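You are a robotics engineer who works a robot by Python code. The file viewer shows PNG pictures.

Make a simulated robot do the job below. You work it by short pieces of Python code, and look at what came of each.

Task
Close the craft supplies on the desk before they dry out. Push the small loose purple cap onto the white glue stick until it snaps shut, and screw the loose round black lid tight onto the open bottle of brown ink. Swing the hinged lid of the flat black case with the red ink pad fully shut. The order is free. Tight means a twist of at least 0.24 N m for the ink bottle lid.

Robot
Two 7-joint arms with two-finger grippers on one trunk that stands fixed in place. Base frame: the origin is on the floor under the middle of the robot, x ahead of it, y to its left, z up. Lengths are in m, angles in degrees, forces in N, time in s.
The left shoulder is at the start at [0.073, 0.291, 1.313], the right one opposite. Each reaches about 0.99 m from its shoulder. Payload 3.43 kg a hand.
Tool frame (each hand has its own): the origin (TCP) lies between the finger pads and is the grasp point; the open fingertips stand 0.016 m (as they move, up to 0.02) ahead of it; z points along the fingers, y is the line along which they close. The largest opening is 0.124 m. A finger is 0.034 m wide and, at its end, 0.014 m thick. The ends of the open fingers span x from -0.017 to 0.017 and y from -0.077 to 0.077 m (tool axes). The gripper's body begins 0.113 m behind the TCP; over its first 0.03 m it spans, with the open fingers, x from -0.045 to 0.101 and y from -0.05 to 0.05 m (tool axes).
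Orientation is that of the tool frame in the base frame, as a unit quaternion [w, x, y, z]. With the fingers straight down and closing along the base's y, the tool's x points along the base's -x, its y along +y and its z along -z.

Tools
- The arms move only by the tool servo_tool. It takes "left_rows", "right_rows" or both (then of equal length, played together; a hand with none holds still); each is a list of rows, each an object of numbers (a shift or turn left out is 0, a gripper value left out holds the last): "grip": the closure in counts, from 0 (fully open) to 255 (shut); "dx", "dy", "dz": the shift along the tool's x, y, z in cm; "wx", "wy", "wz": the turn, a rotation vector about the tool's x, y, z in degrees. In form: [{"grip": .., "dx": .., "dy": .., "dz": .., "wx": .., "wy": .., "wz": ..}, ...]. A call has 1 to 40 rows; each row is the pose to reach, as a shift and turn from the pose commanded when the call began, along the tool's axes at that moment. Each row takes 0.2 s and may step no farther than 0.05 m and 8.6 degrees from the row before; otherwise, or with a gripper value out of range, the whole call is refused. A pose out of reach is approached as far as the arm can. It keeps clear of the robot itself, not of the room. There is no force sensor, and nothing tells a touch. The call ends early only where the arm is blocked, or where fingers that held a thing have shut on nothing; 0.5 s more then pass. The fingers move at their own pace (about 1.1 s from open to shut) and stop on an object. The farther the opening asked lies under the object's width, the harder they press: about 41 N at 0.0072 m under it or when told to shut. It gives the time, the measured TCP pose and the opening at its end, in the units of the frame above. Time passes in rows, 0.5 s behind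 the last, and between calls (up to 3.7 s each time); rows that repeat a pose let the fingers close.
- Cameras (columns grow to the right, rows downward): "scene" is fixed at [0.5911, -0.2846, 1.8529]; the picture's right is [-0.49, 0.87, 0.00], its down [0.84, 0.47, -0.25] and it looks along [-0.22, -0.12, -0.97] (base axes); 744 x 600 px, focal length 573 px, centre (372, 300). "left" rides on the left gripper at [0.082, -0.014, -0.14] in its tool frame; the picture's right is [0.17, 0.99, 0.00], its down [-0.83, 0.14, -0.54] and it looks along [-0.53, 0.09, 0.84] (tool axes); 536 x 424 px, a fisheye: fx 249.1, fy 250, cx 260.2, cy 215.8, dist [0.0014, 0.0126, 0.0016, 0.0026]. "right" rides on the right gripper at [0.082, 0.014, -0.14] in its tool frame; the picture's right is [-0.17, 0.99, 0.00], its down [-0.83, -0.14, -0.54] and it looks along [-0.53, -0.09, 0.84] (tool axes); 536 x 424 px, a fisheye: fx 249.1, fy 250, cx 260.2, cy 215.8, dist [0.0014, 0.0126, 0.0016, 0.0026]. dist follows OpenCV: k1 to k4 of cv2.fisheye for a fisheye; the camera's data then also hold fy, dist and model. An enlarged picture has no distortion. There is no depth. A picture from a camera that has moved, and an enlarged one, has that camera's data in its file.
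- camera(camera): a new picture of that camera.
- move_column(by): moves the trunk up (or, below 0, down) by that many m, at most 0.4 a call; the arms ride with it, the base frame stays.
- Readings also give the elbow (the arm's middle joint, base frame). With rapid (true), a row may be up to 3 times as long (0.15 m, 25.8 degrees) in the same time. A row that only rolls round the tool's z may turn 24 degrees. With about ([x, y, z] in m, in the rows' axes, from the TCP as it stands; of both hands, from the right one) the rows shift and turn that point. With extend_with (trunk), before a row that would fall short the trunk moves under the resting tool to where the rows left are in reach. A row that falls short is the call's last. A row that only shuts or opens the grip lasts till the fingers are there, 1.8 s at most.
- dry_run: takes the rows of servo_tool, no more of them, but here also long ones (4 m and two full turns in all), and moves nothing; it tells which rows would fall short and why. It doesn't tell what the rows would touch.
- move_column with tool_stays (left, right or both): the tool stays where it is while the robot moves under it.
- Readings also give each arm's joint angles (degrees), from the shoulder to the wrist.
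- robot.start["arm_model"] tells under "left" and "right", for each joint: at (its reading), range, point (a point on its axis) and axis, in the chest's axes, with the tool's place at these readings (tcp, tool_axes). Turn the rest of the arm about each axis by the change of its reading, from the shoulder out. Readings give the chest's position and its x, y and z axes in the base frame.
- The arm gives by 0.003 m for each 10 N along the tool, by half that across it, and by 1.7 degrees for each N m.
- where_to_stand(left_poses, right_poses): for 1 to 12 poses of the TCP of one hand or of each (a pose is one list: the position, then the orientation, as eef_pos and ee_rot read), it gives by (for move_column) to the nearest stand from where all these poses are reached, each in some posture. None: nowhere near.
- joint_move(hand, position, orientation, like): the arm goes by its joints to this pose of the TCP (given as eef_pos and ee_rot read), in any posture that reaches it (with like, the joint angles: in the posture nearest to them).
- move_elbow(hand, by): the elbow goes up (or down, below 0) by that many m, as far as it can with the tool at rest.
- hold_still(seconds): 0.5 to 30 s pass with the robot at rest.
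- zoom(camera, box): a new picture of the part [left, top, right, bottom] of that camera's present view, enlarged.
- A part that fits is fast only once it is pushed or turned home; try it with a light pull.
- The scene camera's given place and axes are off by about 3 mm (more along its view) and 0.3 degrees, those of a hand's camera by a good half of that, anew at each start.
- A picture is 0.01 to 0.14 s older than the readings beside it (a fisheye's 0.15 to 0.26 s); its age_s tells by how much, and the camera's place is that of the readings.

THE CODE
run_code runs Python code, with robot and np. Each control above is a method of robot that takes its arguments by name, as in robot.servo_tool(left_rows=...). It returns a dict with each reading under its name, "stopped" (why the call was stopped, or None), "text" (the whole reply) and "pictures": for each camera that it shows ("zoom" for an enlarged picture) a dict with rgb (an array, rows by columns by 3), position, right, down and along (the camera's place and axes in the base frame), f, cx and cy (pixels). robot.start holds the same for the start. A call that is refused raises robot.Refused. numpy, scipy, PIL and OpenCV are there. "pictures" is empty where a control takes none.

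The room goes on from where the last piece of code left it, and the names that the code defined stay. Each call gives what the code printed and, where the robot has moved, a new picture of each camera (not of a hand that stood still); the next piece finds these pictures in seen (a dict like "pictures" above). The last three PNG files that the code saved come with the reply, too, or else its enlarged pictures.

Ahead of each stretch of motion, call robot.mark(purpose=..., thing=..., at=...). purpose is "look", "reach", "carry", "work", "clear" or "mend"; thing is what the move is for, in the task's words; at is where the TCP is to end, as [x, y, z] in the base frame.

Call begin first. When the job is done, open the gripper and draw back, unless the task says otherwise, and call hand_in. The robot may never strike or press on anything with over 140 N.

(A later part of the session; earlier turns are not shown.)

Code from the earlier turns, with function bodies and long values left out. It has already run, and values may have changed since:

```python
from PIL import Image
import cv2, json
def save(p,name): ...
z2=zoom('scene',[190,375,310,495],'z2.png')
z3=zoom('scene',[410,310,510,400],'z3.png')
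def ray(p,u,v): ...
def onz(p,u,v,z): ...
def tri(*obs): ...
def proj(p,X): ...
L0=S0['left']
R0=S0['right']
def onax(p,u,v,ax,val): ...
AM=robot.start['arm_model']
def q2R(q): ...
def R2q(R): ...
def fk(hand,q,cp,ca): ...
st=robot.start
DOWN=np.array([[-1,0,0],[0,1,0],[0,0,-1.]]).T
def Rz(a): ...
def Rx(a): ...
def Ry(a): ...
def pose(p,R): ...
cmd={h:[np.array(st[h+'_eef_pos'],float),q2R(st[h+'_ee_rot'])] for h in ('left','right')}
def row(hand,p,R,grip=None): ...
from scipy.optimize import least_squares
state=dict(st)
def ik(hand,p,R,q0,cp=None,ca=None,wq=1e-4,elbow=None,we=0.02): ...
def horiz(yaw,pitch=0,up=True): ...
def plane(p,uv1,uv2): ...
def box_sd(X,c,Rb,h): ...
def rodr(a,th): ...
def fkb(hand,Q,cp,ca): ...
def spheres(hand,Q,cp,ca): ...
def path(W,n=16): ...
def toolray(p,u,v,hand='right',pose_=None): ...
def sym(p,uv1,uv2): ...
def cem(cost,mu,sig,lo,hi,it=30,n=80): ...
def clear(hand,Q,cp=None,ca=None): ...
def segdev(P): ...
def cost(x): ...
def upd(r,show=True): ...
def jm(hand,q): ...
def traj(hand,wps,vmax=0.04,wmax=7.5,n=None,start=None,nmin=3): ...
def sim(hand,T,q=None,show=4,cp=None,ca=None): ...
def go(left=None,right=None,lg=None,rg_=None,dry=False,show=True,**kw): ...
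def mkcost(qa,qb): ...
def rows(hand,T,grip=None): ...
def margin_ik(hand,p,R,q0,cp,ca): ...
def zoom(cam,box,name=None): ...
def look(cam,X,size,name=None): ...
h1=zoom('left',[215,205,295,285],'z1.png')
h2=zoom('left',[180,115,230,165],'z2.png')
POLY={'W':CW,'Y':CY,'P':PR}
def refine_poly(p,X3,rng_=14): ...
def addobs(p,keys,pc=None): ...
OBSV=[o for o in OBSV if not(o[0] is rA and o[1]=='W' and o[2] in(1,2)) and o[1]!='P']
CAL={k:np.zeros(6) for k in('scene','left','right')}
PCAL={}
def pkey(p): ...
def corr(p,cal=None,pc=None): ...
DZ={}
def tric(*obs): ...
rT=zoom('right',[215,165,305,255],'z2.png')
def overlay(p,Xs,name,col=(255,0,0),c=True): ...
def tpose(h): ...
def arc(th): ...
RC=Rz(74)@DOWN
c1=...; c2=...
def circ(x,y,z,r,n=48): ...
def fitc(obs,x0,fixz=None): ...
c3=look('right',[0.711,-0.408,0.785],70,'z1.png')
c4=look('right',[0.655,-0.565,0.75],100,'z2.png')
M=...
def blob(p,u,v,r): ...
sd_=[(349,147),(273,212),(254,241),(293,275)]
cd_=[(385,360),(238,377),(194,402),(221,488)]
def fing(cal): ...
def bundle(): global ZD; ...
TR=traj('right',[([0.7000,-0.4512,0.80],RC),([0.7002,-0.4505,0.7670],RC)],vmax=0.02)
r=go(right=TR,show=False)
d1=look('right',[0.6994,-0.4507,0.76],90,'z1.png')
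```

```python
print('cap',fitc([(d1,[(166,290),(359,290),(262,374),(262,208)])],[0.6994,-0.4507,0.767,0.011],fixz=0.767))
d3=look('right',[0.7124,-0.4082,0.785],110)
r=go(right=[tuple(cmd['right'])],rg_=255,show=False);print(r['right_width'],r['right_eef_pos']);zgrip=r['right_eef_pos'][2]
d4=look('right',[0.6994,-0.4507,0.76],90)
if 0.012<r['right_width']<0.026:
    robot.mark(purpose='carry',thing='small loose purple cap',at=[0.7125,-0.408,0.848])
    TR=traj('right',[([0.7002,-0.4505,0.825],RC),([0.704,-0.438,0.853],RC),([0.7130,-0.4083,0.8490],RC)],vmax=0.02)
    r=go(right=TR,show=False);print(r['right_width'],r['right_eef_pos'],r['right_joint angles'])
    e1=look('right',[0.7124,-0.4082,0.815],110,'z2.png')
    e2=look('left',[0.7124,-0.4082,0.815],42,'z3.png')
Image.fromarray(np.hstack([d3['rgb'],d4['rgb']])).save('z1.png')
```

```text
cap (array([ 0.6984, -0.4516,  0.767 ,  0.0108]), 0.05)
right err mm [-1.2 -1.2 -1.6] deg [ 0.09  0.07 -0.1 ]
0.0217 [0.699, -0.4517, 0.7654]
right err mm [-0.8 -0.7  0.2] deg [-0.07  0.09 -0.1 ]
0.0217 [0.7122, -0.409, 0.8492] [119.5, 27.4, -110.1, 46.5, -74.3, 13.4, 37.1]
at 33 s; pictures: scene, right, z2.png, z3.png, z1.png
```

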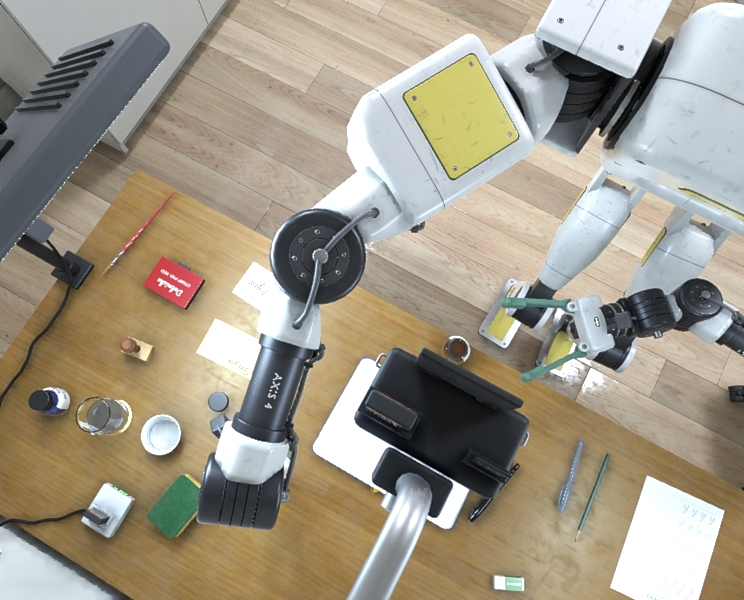

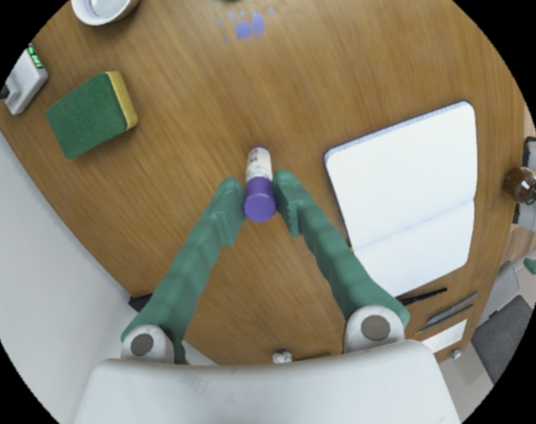

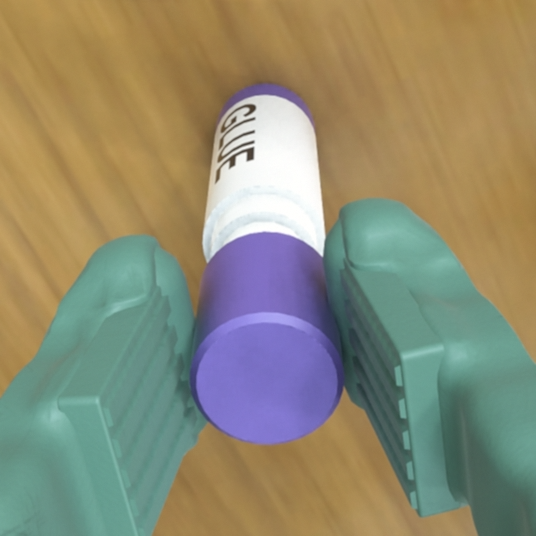

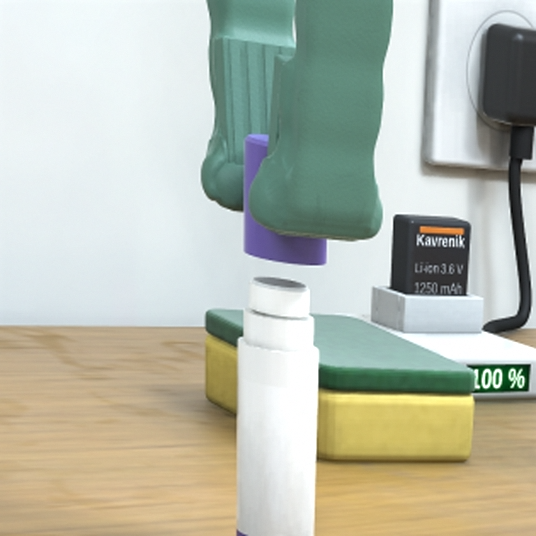

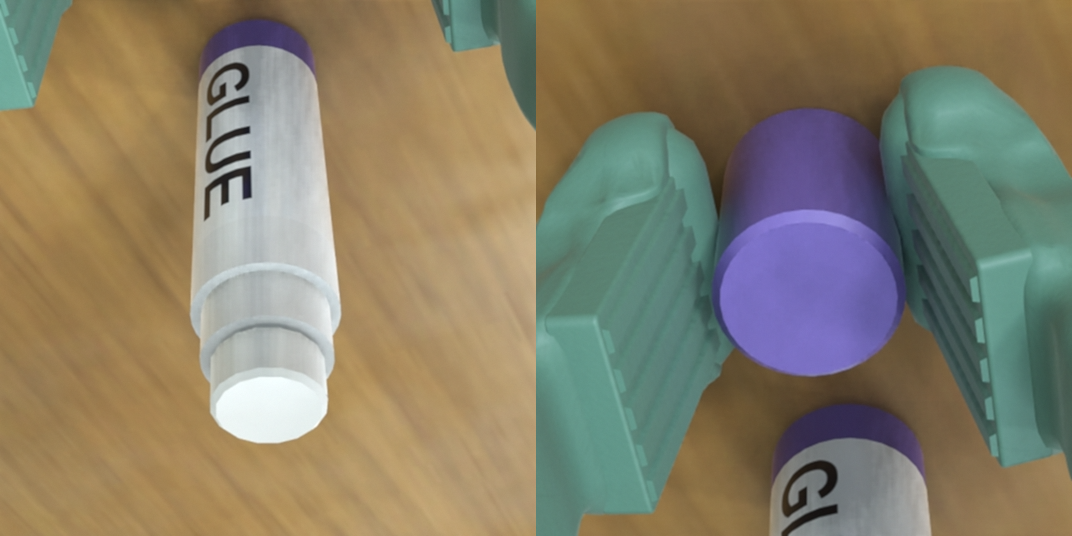

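```python
print('cap top',fitc([(e1,[(190,378),(344,378),(267,444),(267,312)])],[0.712,-0.409,0.851,0.011],fixz=0.767+0.8492-zgrip))
print('shoulder',fitc([(e1,[(202,243),(326,240),(264,186),(228,197),(300,197)])],[0.712,-0.409,0.80,0.011],fixz=0.8002))
print('shoulder d3',fitc([(d3,[(190,312),(341,308),(265,262),(220,273),(310,272)])],[0.712,-0.409,0.80,0.011],fixz=0.8002))
pG=np.array([0.7135,-0.4064,0.8445])
r=go(right=[((cmd['right'][0]+pG)/2,RC),(pG,RC)],show=False);print(r['right_eef_pos'])
e1=look('right',[0.7124,-0.4082,0.815],70,'z1.png')
e2=look('left',[0.7124,-0.4082,0.815],30,'z2.png')
```

```text
cap top (array([ 0.7111, -0.4091,  0.8508,  0.0108]), 0.05)
shoulder (array([ 0.7127, -0.4074,  0.8002,  0.0111]), 0.13)
shoulder d3 (array([ 0.711 , -0.4099,  0.8002,  0.0108]), 0.26)
right err mm [-1.4 -1.8 -0.6] deg [-0.07  0.09 -0.1 ]
[0.7121, -0.4082, 0.8439]
at 34 s; pictures: scene, right, z1.png, z2.png
```

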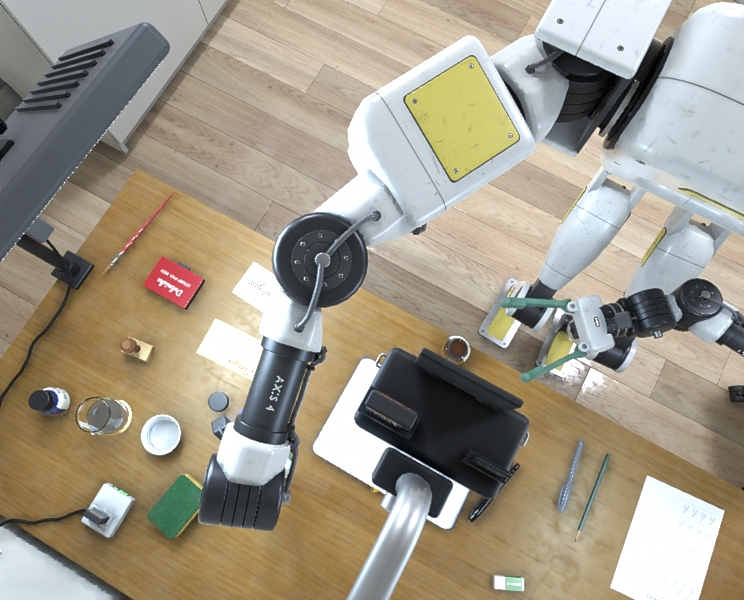

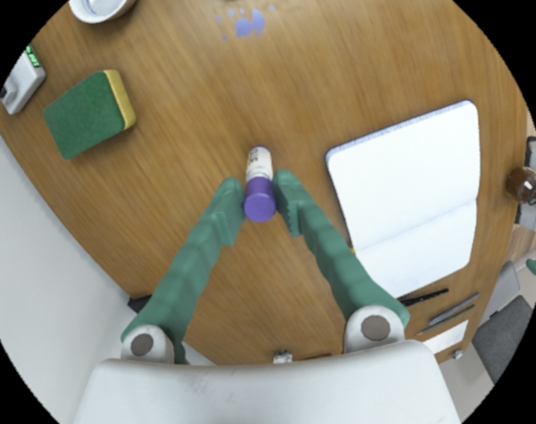

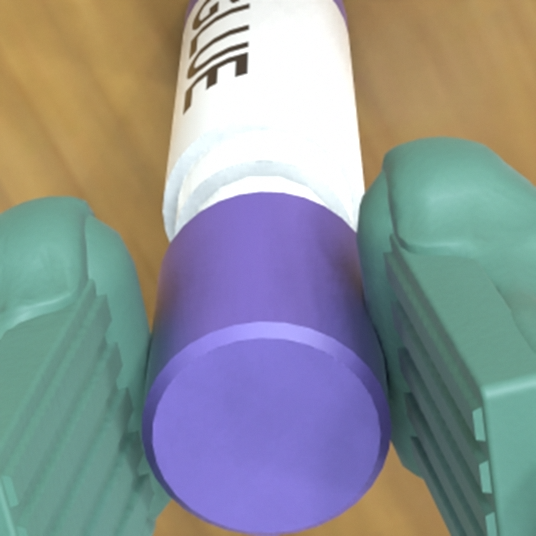

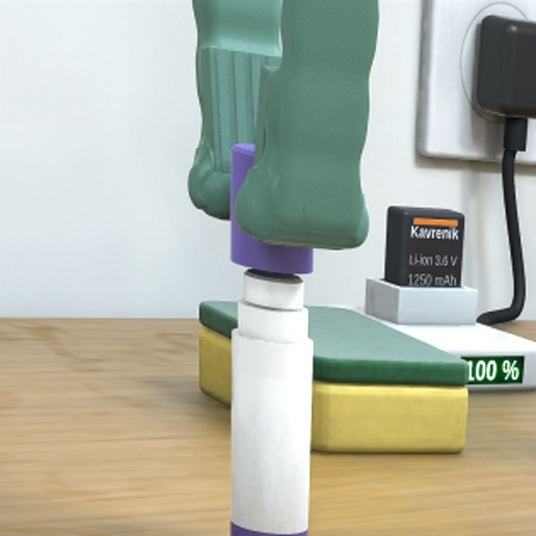

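```python
robot.mark(purpose='work',thing='purple cap onto the white glue stick',at=[0.7125,-0.408,0.825])
pG=np.array([0.7135,-0.4066,0.8255])
r=go(right=traj('right',[(pG,RC)],vmax=0.006),show=False);print(r['right_eef_pos'],r['right_width'])
e1=look('right',[0.7124,-0.4082,0.80],80,'z1.png')
e2=look('left',[0.7124,-0.4082,0.795],40,'z2.png')
```

```text
right err mm [0.7 0.2 5.9] deg [-0.07 -0.48 -0.1 ]
[0.7142, -0.4064, 0.8314] 0.0217
at 35 s; pictures: scene, right, left, z1.png, z2.png
```

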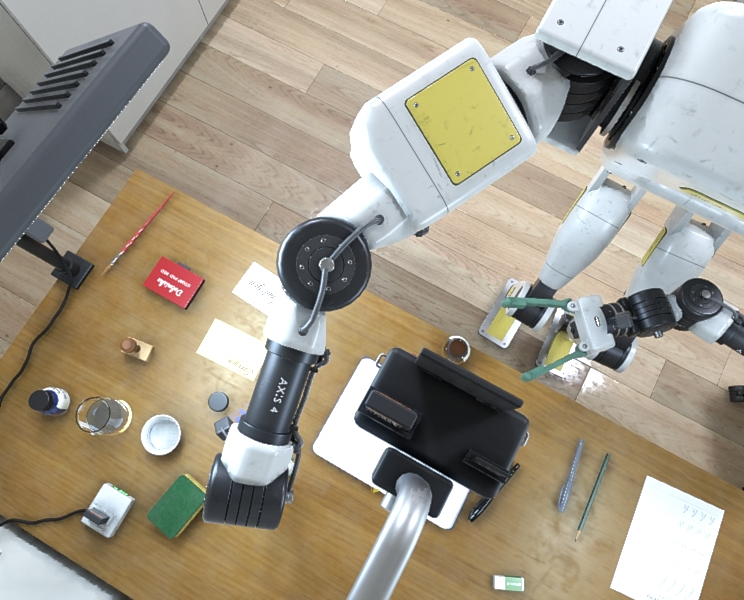

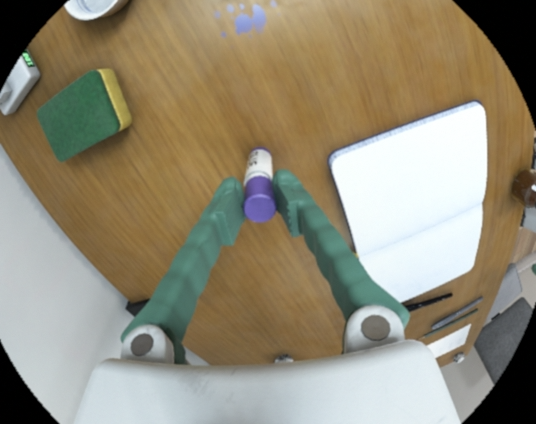

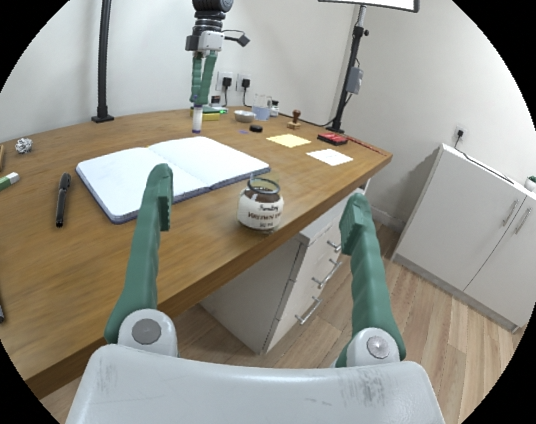

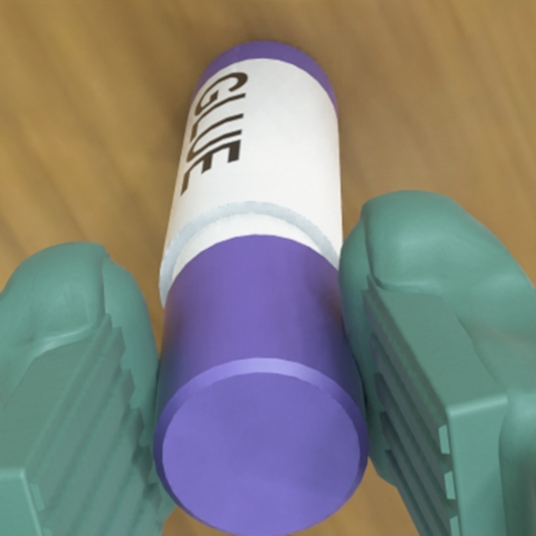

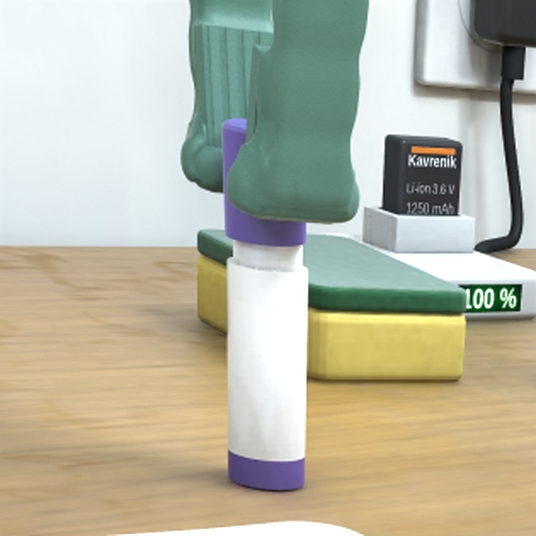

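```python
r=go(right=[(np.array([0.7118,-0.4078,0.8245]),RC),(np.array([0.7110,-0.4084,0.823]),RC),(np.array([0.7106,-0.4087,0.8215]),RC)],show=False);print(r['right_eef_pos'],r['right_width'])
e1=look('right',[0.7124,-0.4082,0.80],80,'z1.png')
e2=look('left',[0.7124,-0.4082,0.795],40,'z2.png')
```

```text
right err mm [0.1 1.3 4.7] deg [ 0.28 -0.37 -0.1 ]
[0.7107, -0.4074, 0.8262] 0.0217
at 36 s; pictures: scene, right, z1.png, z2.png
```

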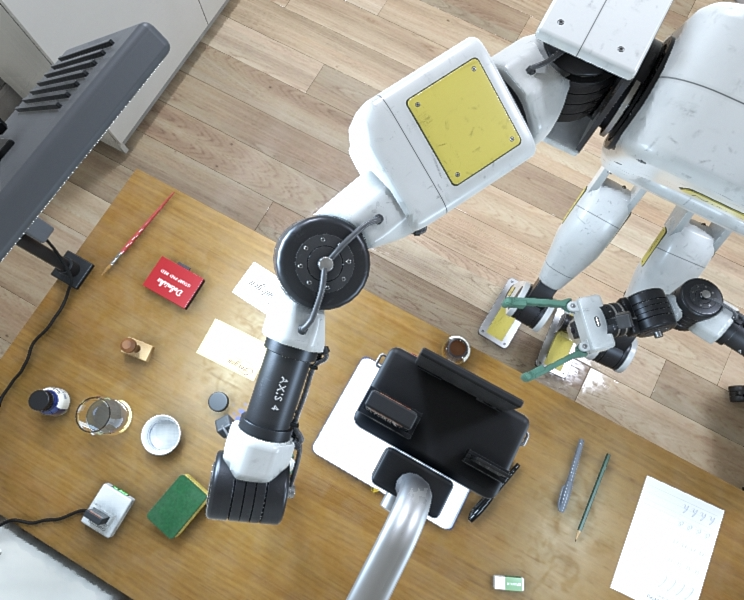

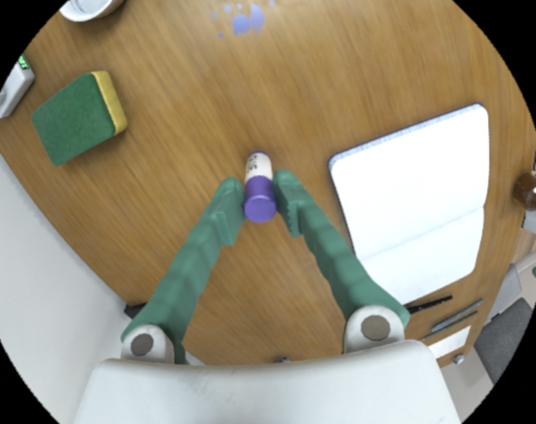

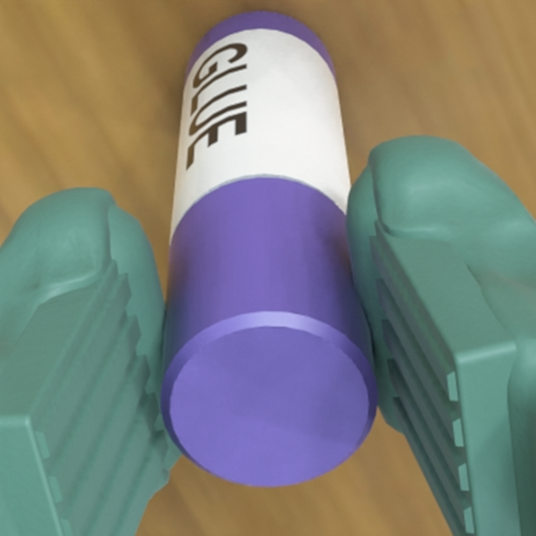

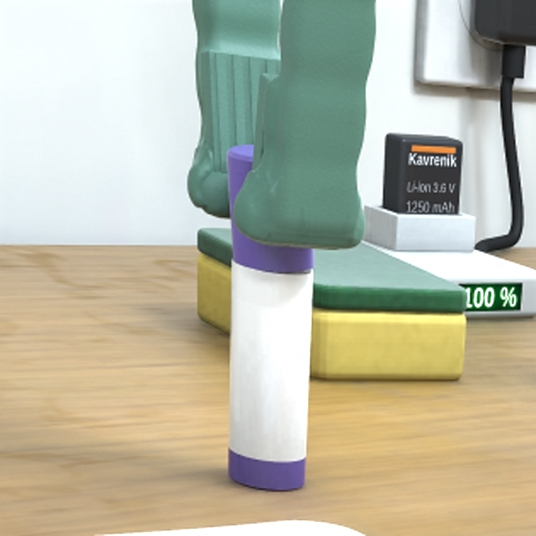

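```python
r=go(right=[(np.array([0.7103,-0.4089,0.8195]),RC),(np.array([0.7099,-0.4092,0.8175]),RC),(np.array([0.7095,-0.4095,0.8155]),RC)],show=False);print(r['right_eef_pos'],r['right_width'])
e1=look('right',[0.7124,-0.4082,0.80],80,'z1.png')
e2=look('left',[0.7124,-0.4082,0.795],40,'z2.png')
```

```text
right err mm [2.  1.7 9.9] deg [ 0.07 -0.66 -0.1 ]
[0.7115, -0.4078, 0.8254] 0.0217
at 37 s; pictures: scene, left, z1.png, z2.png
```

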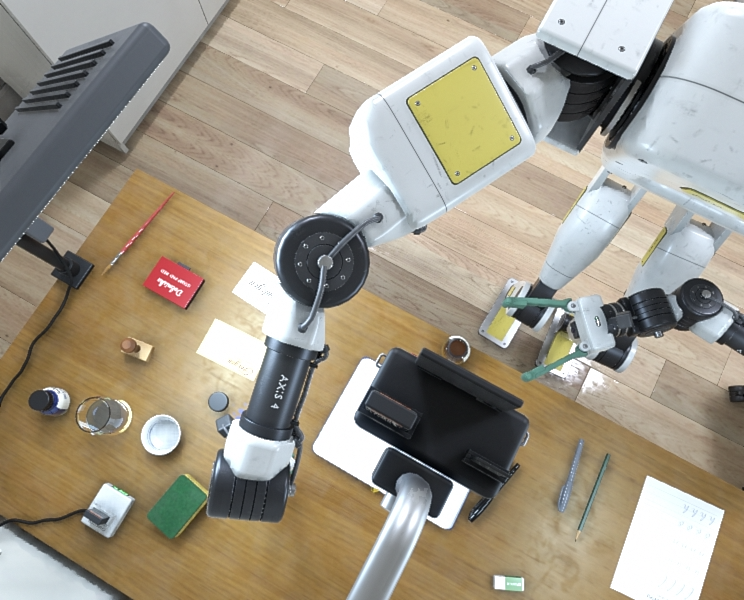

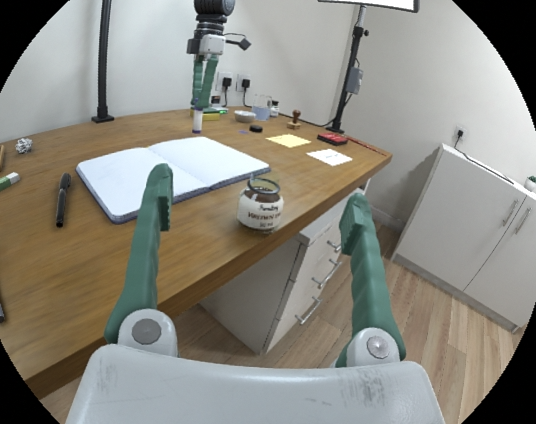

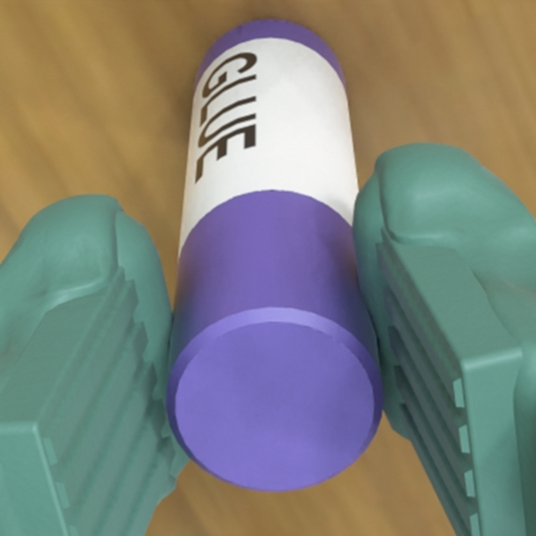

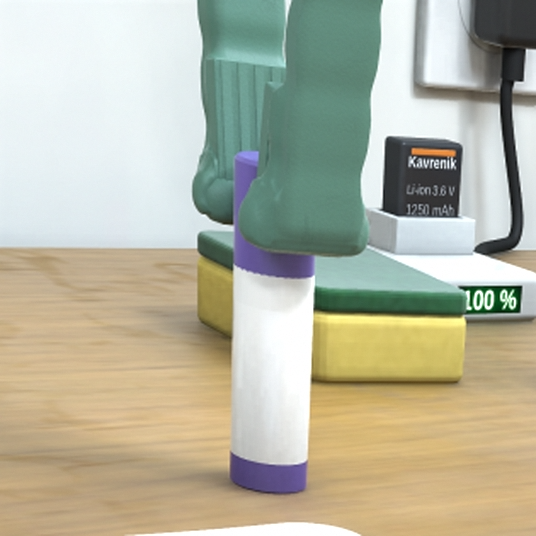

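```python
r=go(right=[(np.array([0.7108,-0.4086,0.821]),RC),(np.array([0.7122,-0.4076,0.827]),RC),(np.array([0.7124,-0.4075,0.831]),RC)],show=False);print(r['right_eef_pos'],r['right_width'])
e3=look('left',[0.7124,-0.4082,0.795],40)
Image.fromarray(np.hstack([e2['rgb'],e3['rgb']])).save('z1.png')
```

```text
right err mm [-1.4 -0.9 -1.3] deg [ 0.16 -0.02 -0.1 ]
[0.711, -0.4084, 0.8297] 0.0217
at 38 s; pictures: scene, right, left, z1.png
```

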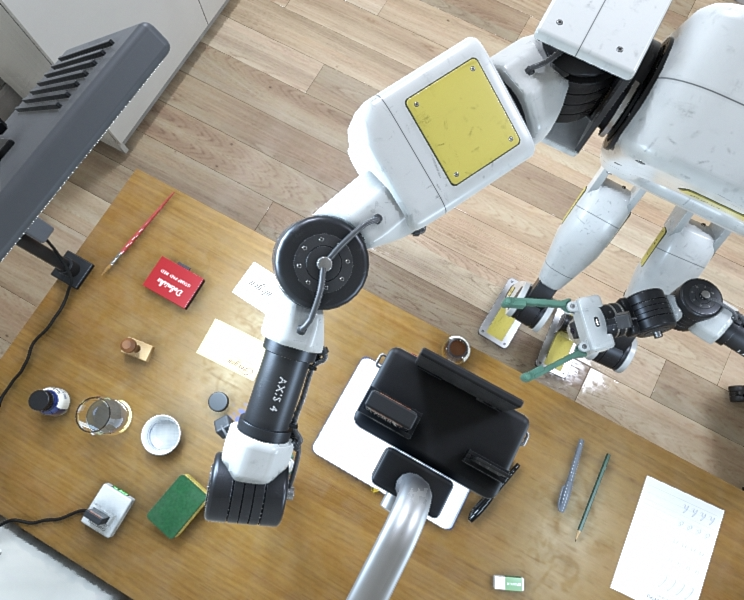

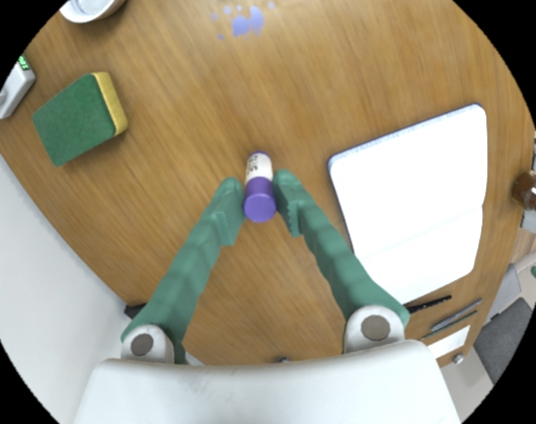

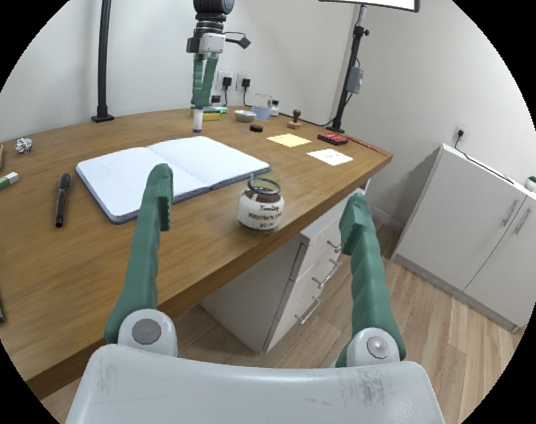

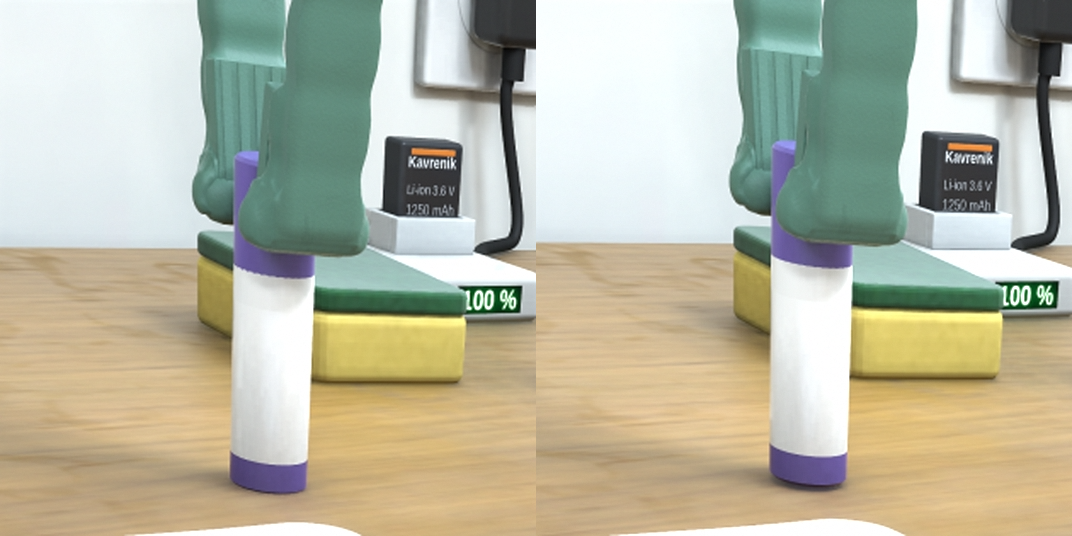

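```python
r=go(right=[(np.array([0.7124,-0.4075,0.835]),RC)],show=False);print(r['right_eef_pos'],r['right_width'])
e4=look('left',[0.7124,-0.4082,0.795],40)
Image.fromarray(np.hstack([e3['rgb'],e4['rgb']])).save('z1.png')
b1=look('left',[0.3564,-0.2306,0.772],80,'z2.png')
b2=look('left',[0.6592,-0.5802,0.748],36,'z3.png')
```

```text
right err mm [-2.1 -0.8 -1. ] deg [ 0.16 -0.02 -0.1 ]
[0.7103, -0.4083, 0.834] 0.0217
at 38 s; pictures: scene, right, z1.png, z2.png, z3.png
```

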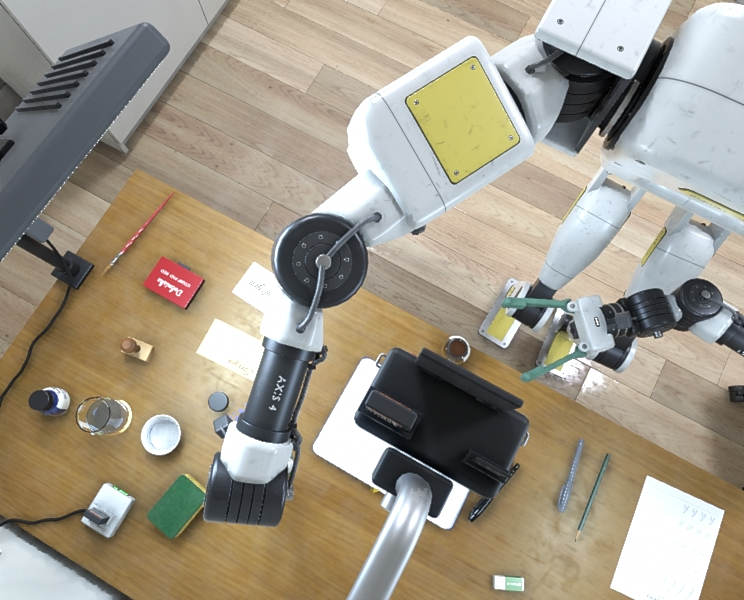

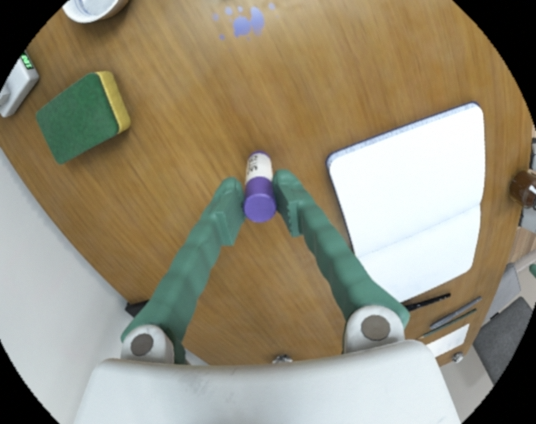

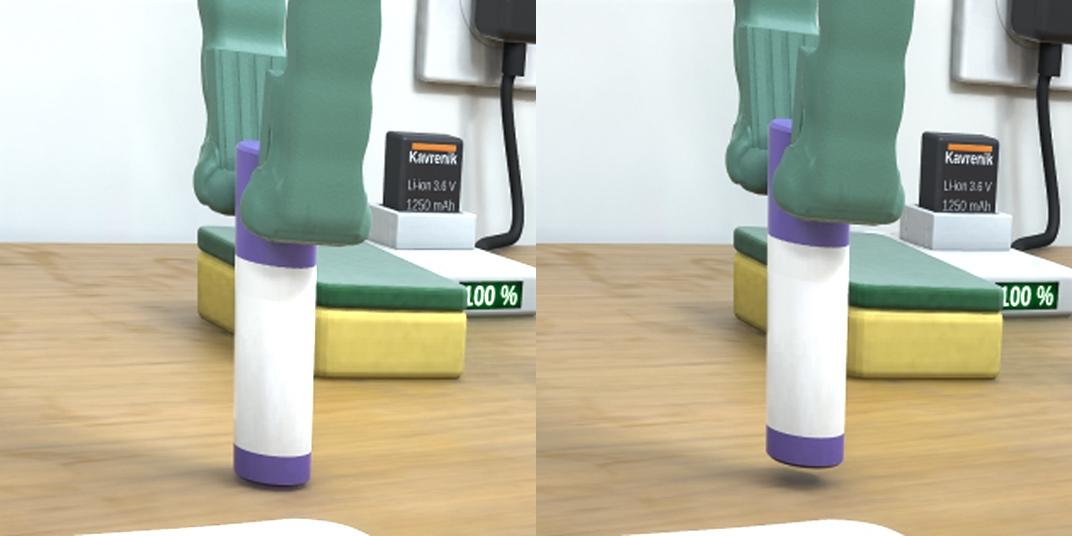

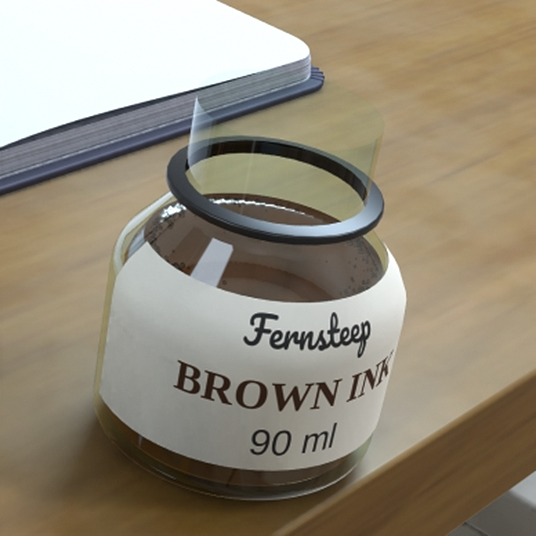

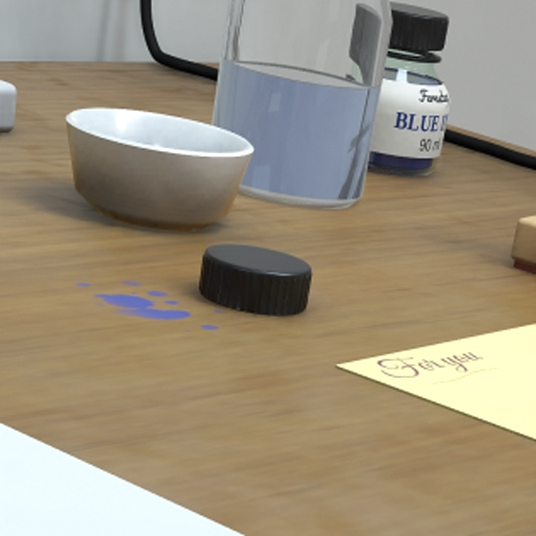

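```python
r=go(right=[(np.array([0.7125,-0.4075,0.8315]),RC),(np.array([0.7125,-0.4075,0.8288]),RC),(np.array([0.7125,-0.4075,0.8277]),RC)],show=False);print(r['right_eef_pos'])
e5=look('left',[0.7124,-0.4082,0.795],40,'z1.png')
print('collar',fitc([(b1,[(167,168),(383,203),(255,136),(295,235)]),(h1,[(182,152),(375,176),(270,109),(290,225)]),(z3,[(293,252),(424,254),(359,187),(359,319)])],[0.3564,-0.2306,0.7905,0.018]))
print('lid top',fitc([(c4,[(134,160),(305,170),(213,49),(226,282)]),(b2,[(203,254),(311,269),(250,244),(262,278)])],[0.66,-0.583,0.752,0.019]))
M=[circ(0.3564,-0.2306,z,r_) for z,r_ in((0.74,.025),(0.777,.026),(0.791,.018),(0.803,.0155))]
Image.fromarray(np.hstack([overlay(p,M,None) for p in(b1,h1)]+[overlay(b2,[circ(0.6592,-0.5802,z,0.0185) for z in(0.74,0.7535)],None)])).save('z2.png')
```

```text
right err mm [-1.3 -1.4 -1.4] deg [ 0.18  0.14 -0.1 ]
[0.7112, -0.4089, 0.8263]
collar (array([ 0.3572, -0.2303,  0.7905,  0.0184]), 2.12)
lid top (array([ 0.6595, -0.5803,  0.7517,  0.0187]), 2.42)
at 39 s; pictures: scene, right, left, z1.png, z2.png
```

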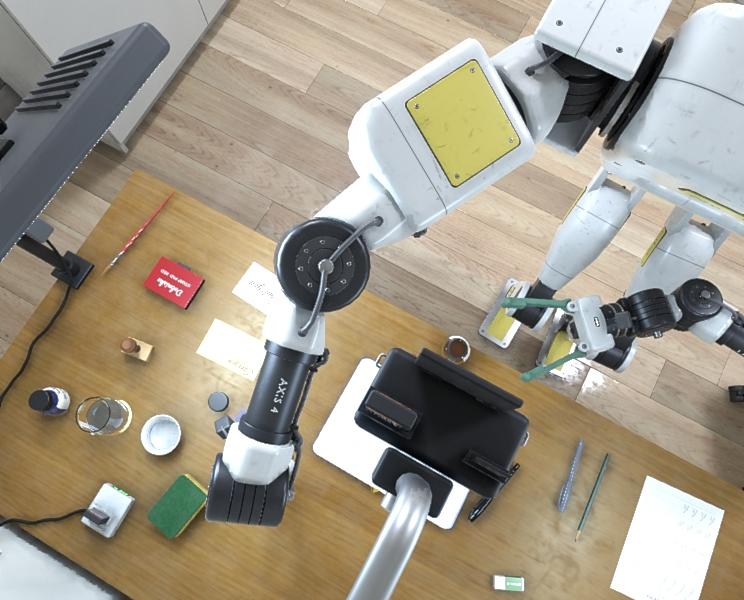

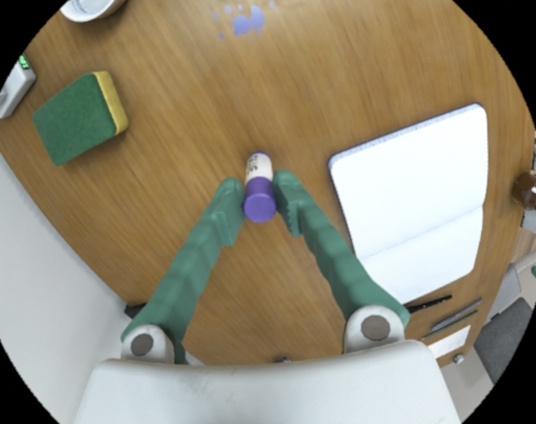

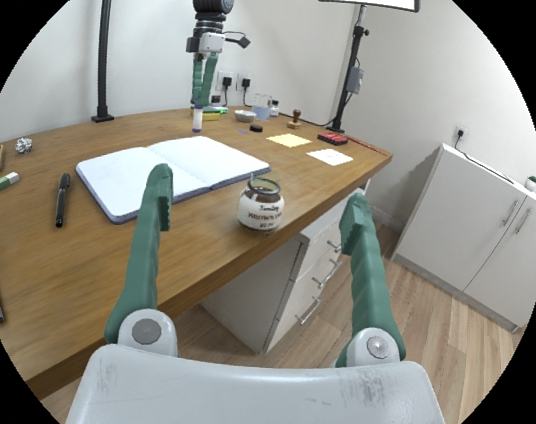

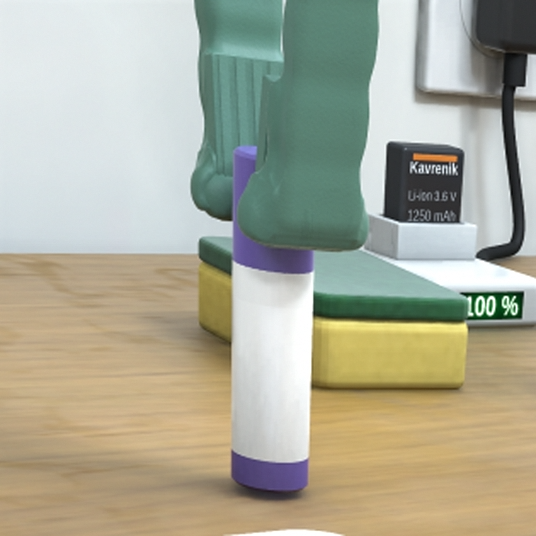

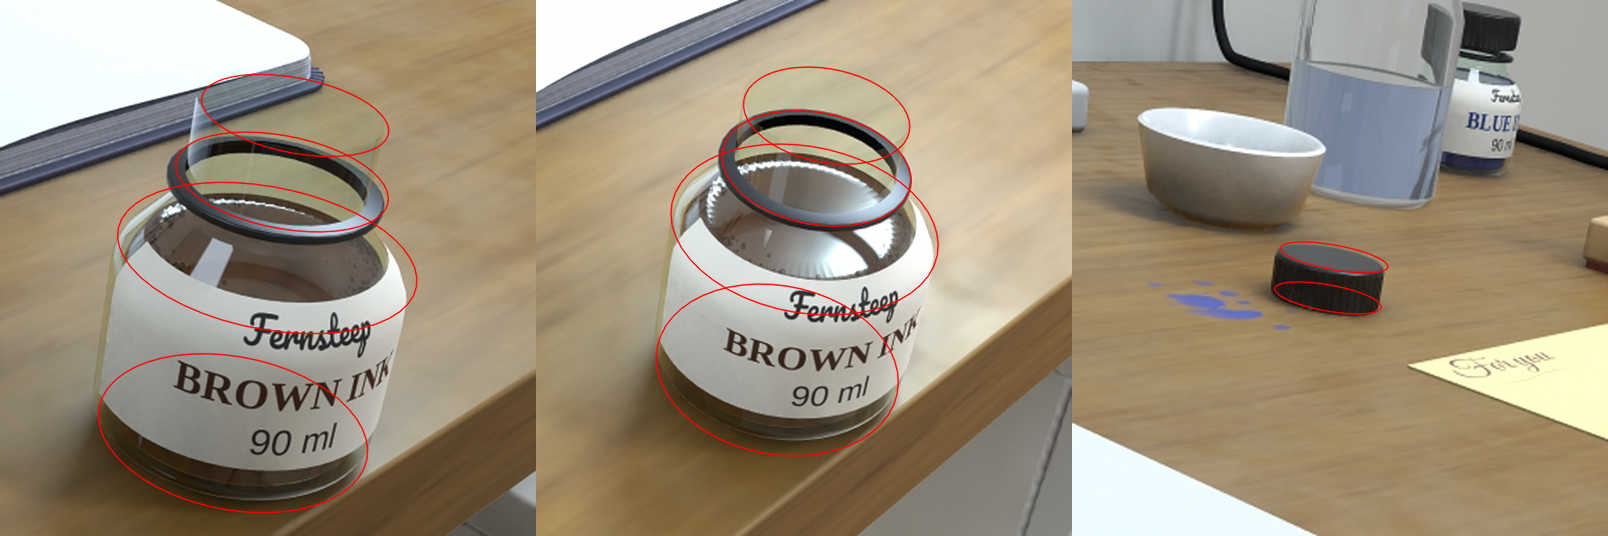

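```python
def zoom(cam,box,name=None):
    r=robot.zoom(camera=cam,box=[int(round(v)) for v in box]); p=r['pictures']['zoom'];p['cam']=cam
    if name: save(p,name)
    return p
r=robot.camera(camera='right');print(r['text']);print({k:v for k,v in r['pictures']['right'].items() if k!='rgb'})
e6=look('left',[0.7124,-0.4082,0.795],40)
Image.fromarray(np.hstack([e5['rgb'],e6['rgb']])).save('z1.png')
# tool pose from a hand camera's data
MOUNT={}
for h,p in (('left',L0),('right',R0)):
    Rt=q2R(st[h+'_ee_rot']);MOUNT[h]=(Rt.T@(p['position']-np.array(st[h+'_eef_pos'])),Rt.T@np.stack([p['right'],p['down'],p['along']],1))
def campose(p,h):
    Rt=np.stack([p['right'],p['down'],p['along']],1)@MOUNT[h][1].T;return p['position']-Rt@MOUNT[h][0],Rt
print(campose(r['pictures']['right'],'right'))
```

```text
taken
{'position': array([ 0.6752, -0.4833,  0.9662]), 'right': array([-0.9015,  0.433 , -0.0011]), 'down': array([0.3637, 0.7585, 0.5406]), 'along': array([ 0.235 ,  0.487 , -0.8413]), 'f': 249.1, 'cx': 260.2, 'cy': 215.8, 'fy': 250.0, 'dist': array([0.0014, 0.0126, 0.0016, 0.0026]), 'model': 'fisheye', 'age_s': 0.175}
(array([ 0.7112, -0.4083,  0.8268]), array([[-0.2773, -0.961 ,  0.002 ],
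       [-0.9607,  0.2774,  0.0034],
       [-0.0037, -0.0009, -1.    ]]))
at 39 s; pictures: z1.png
```

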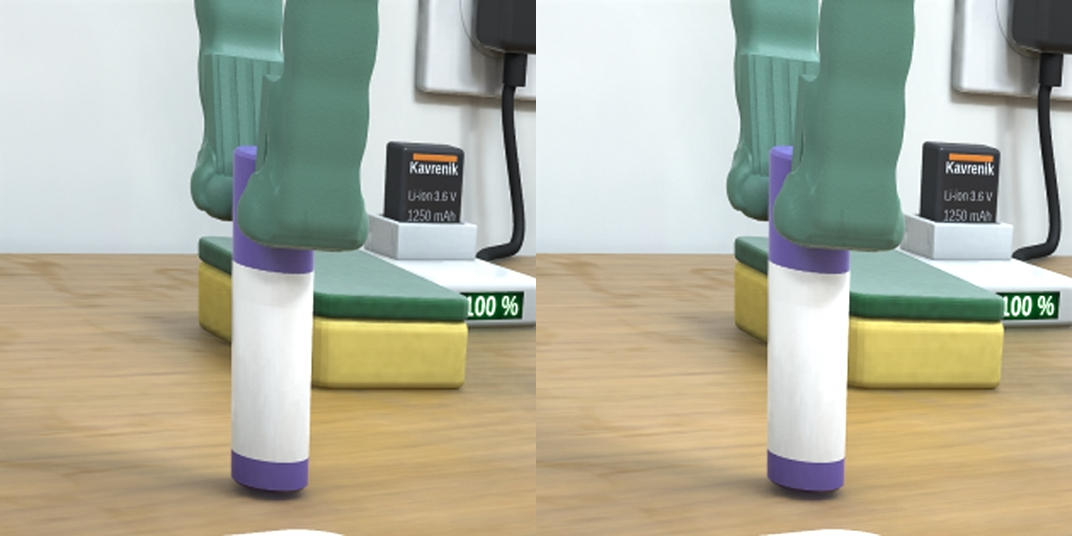

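```python
r=go(right=[(np.array([0.7125,-0.4075,0.8254]),RC)],show=False);print(r['right_eef_pos'])
SOFT=np.array([0,0,0,0,11,0,0])
def sim(hand,T,q=None,show=4,cp=None,ca=None):
    q=np.array(state[hand+'_joint angles']) if q is None else q;Q=[];keep=AM[hand]['range']
    AM[hand]['range']=(np.array(keep)+np.c_[SOFT,-SOFT]).tolist()
    try:
        for i,(p,R) in enumerate(T):
            q,e,P=ik(hand,p,R,q,cp,ca,wq=3e-5);Q.append(q)
            if show and (i%show==0 or i==len(T)-1): print(i,p.round(3),q.round(0),round(e,4),P[3].round(3))
    finally: AM[hand]['range']=keep
    print({k:float(v.min().round(3)) for k,v in clear(hand,np.array(Q),cp,ca).items()});return Q
def YD(a): return Rz(a)@DOWN
YL=180
T1=traj('right',[([0.7125,-0.4085,0.852],RC),([0.70,-0.45,0.865],YD(92)),([0.672,-0.55,0.835],YD(145)),([0.6605,-0.5793,0.795],YD(YL))],vmax=0.025,wmax=8.2)
print(len(T1));Q=sim('right',T1,show=3)
T2=traj('right',[([0.6605,-0.5793,0.7613],YD(YL))],start=T1[-1],vmax=0.02);Q=sim('right',T2,q=Q[-1],show=9)
T3=traj('right',[([0.655,-0.572,0.79],YD(YL+4)),([0.56,-0.42,0.82],YD(235)),([0.45,-0.29,0.835],YD(292)),([0.357,-0.2303,0.84],YD(345))],start=T2[-1],vmax=0.035,wmax=8.2)
print(len(T3));Q=sim('right',T3,q=Q[-1],show=2)
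go(right=T1[::2]+T2[-1:]+T3,dry=True)
e6=look('left',[0.7124,-0.4082,0.795],40,'z1.png')
```

```text
right err mm [-1.3 -1.  -0.5] deg [ 0.18  0.14 -0.1 ]
[0.7112, -0.4085, 0.8249]
17
0 [ 0.712 -0.408  0.833] [ 119.   26. -113.   45.  -72.   15.   38.] 0.0 [ 0.442 -0.435  1.23 ]
3 [ 0.703 -0.441  0.864] [ 123.   31. -116.   51.  -72.   17.   24.] 0.0 [ 0.43  -0.464  1.257]
6 [ 0.689 -0.49   0.86 ] [ 125.   35. -123.   52.  -68.   21.   -0.] 0.0 [ 0.417 -0.488  1.265]
9 [ 0.677 -0.534  0.844] [ 126.   37. -131.   51.  -62.   26.  -24.] 0.0 [ 0.408 -0.502  1.264]
12 [ 0.667 -0.563  0.823] [ 126.   37. -138.   51.  -55.   30.  -46.] 0.0 [ 0.405 -0.507  1.259]
15 [ 0.661 -0.578  0.798] [ 124.   37. -144.   50.  -47.   33.  -63.] 0.0 [ 0.405 -0.506  1.249]
16 [ 0.66  -0.579  0.795] [ 124.   37. -145.   50.  -46.   33.  -65.] 0.0 [ 0.405 -0.506  1.247]
{'Lpanel': 0.493, 'Rpanel': 0.112, 'dslr': 0.108, 'desk': 0.033, 'Lpole': 0.583, 'Lpole2': 0.785, 'Rpole': 0.286, 'torso': 0.337, 'shoulder': 0.408, 'head': 0.251}
0 [ 0.66  -0.579  0.789] [ 123.   37. -145.   49.  -46.   33.  -65.] 0.0 [ 0.406 -0.505  1.243]
3 [ 0.66  -0.579  0.761] [ 119.   35. -144.   45.  -44.   34.  -64.] 0.0 [ 0.41  -0.497  1.219]
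{'Lpanel': 0.521, 'Rpanel': 0.126, 'dslr': 0.173, 'desk': -0.001, 'Lpole': 0.629, 'Lpole2': 0.821, 'Rpole': 0.286, 'torso': 0.366, 'shoulder': 0.412, 'head': 0.272}
23
0 [ 0.659 -0.577  0.772] [ 121.   36. -145.   48.  -44.   33.  -65.] 0.0 [ 0.408 -0.502  1.231]
2 [ 0.641 -0.55   0.801] [ 129.   39. -146.   63.  -45.   27.  -71.] 0.0 [ 0.394 -0.521  1.276]
4 [ 0.611 -0.501  0.811] [ 135.   41. -147.   78.  -45.   19.  -80.] 0.0 [ 0.383 -0.531  1.303]
6 [ 0.581 -0.45   0.817] [ 138.   41. -147.   90.  -45.   13.  -87.] 0.0 [ 0.38  -0.531  1.321]
8 [ 0.548 -0.404  0.822] [ 141.   40. -147.  101.  -45.    8.  -95.] 0.0 [ 0.381 -0.525  1.335]
10 [ 0.517 -0.363  0.827] [ 142.   38. -147.  109.  -44.    4. -103.] 0.0 [ 0.387 -0.513  1.346]
12 [ 0.487 -0.326  0.831] [ 143.   35. -147.  116.  -44.    0. -111.] 0.0 [ 0.396 -0.496  1.355]
14 [ 0.456 -0.295  0.835] [ 144.   32. -146.  122.  -43.   -4. -120.] 0.0 [ 0.406 -0.477  1.362]
16 [ 0.425 -0.27   0.837] [ 143.   28. -146.  128.  -43.   -7. -129.] 0.0 [ 0.415 -0.456  1.366]
18 [ 0.396 -0.25   0.839] [ 143.   25. -145.  132.  -43.  -11. -139.] 0.0 [ 0.425 -0.435  1.367]
20 [ 0.37  -0.235  0.84 ] [ 142.   22. -144.  136.  -43.  -14. -149.] 0.0 [ 0.433 -0.415  1.366]
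22 [ 0.357 -0.23   0.84 ] [ 142.   20. -143.  138.  -43.  -16. -154.] 0.0 [ 0.437 -0.405  1.365]
{'Lpanel': 0.393, 'Rpanel': 0.05, 'dslr': 0.05, 'desk': 0.01, 'Lpole': 0.44, 'Lpole2': 0.615, 'Rpole': 0.288, 'torso': 0.193, 'shoulder': 0.17, 'head': 0.214}
every row is in reach
at 40 s; pictures: scene, left, z1.png
```

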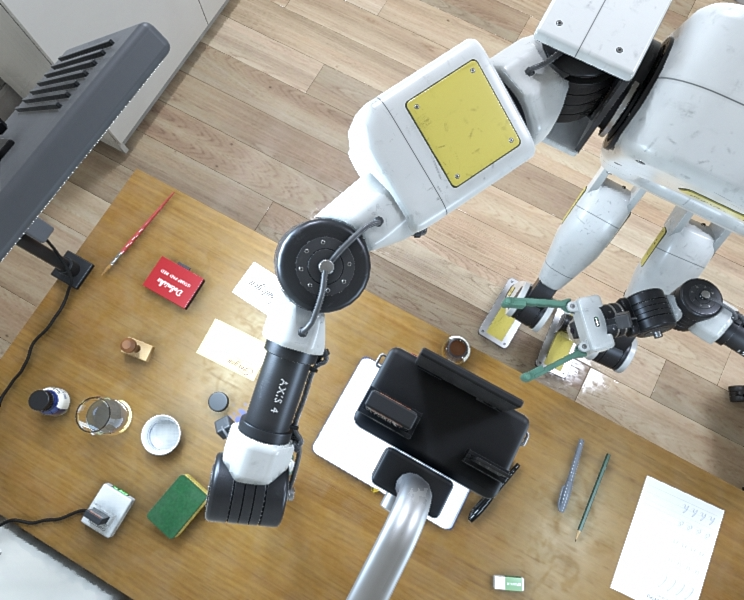

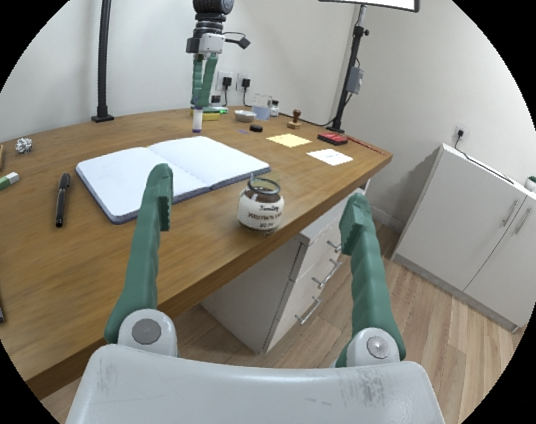

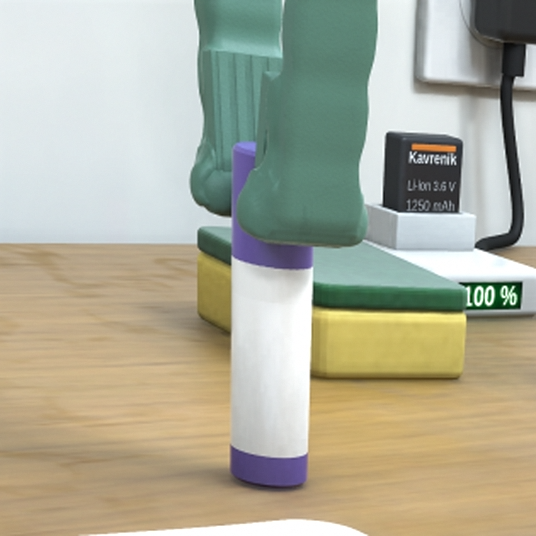

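```python
robot.mark(purpose='clear',thing='white glue stick',at=[0.7125,-0.4085,0.852])
r=go(right=[(np.array([0.7125,-0.4075,0.8250]),RC)]*3,rg_=125,show=False);print(r['right_width'])
if r['right_width']>0.05:
    robot.mark(purpose='reach',thing='loose round black lid',at=[0.6595,-0.5803,0.761])
    T1=traj('right',[([0.7125,-0.4085,0.852],RC),([0.70,-0.45,0.865],YD(92)),([0.672,-0.55,0.835],YD(145)),([0.6605,-0.5793,0.790],YD(YL))],vmax=0.025,wmax=8.2)
    r=go(right=T1)
    m1=look('right',[0.6595,-0.5803,0.755],110,'z1.png')
    m2=look('left',[0.68,-0.5,0.78],90,'z2.png')
```

```text
right err mm [-0.3 -1.2 -0.5] deg [ 0.   0.  -0.1]
0.0634
clock: 45.0
left_eef_pos: [0.2943, -0.1404, 0.8252]
left_ee_rot: [0.299, 0.641, -0.3, 0.641]
left_width: 0.124
left_joint angles: [40.5, 17.1, -103.9, 103.9, 53.0, -1.7, -172.6]
left_elbow: [0.1422, 0.3728, 0.8771]
right_eef_pos: [0.659, -0.5799, 0.7896]
right_ee_rot: [0.0, 1.0, -0.001, 0.0]
right_width: 0.0634
right_joint angles: [117.1, 38.6, -125.3, 42.3, -60.9, 24.7, -78.8]
right_elbow: [0.4028, -0.5111, 1.2137]
right joints allow a turn about the tool's z of: [290.0, -110.0]
trunk travel left (down, up): [-0.408, 0.183]
chest position: [0.0672, -0.0006, 1.2599]
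chest axes: [[0.8624, 0.0, -0.5062], [-0.0001, 1.0, -0.0001], [0.5062, 0.0001, 0.8624]]
right err mm [-1.5 -0.6 -0.4] deg [ 0.    0.   -0.11]
at 45 s; pictures: scene, right, left, z1.png, z2.png
```

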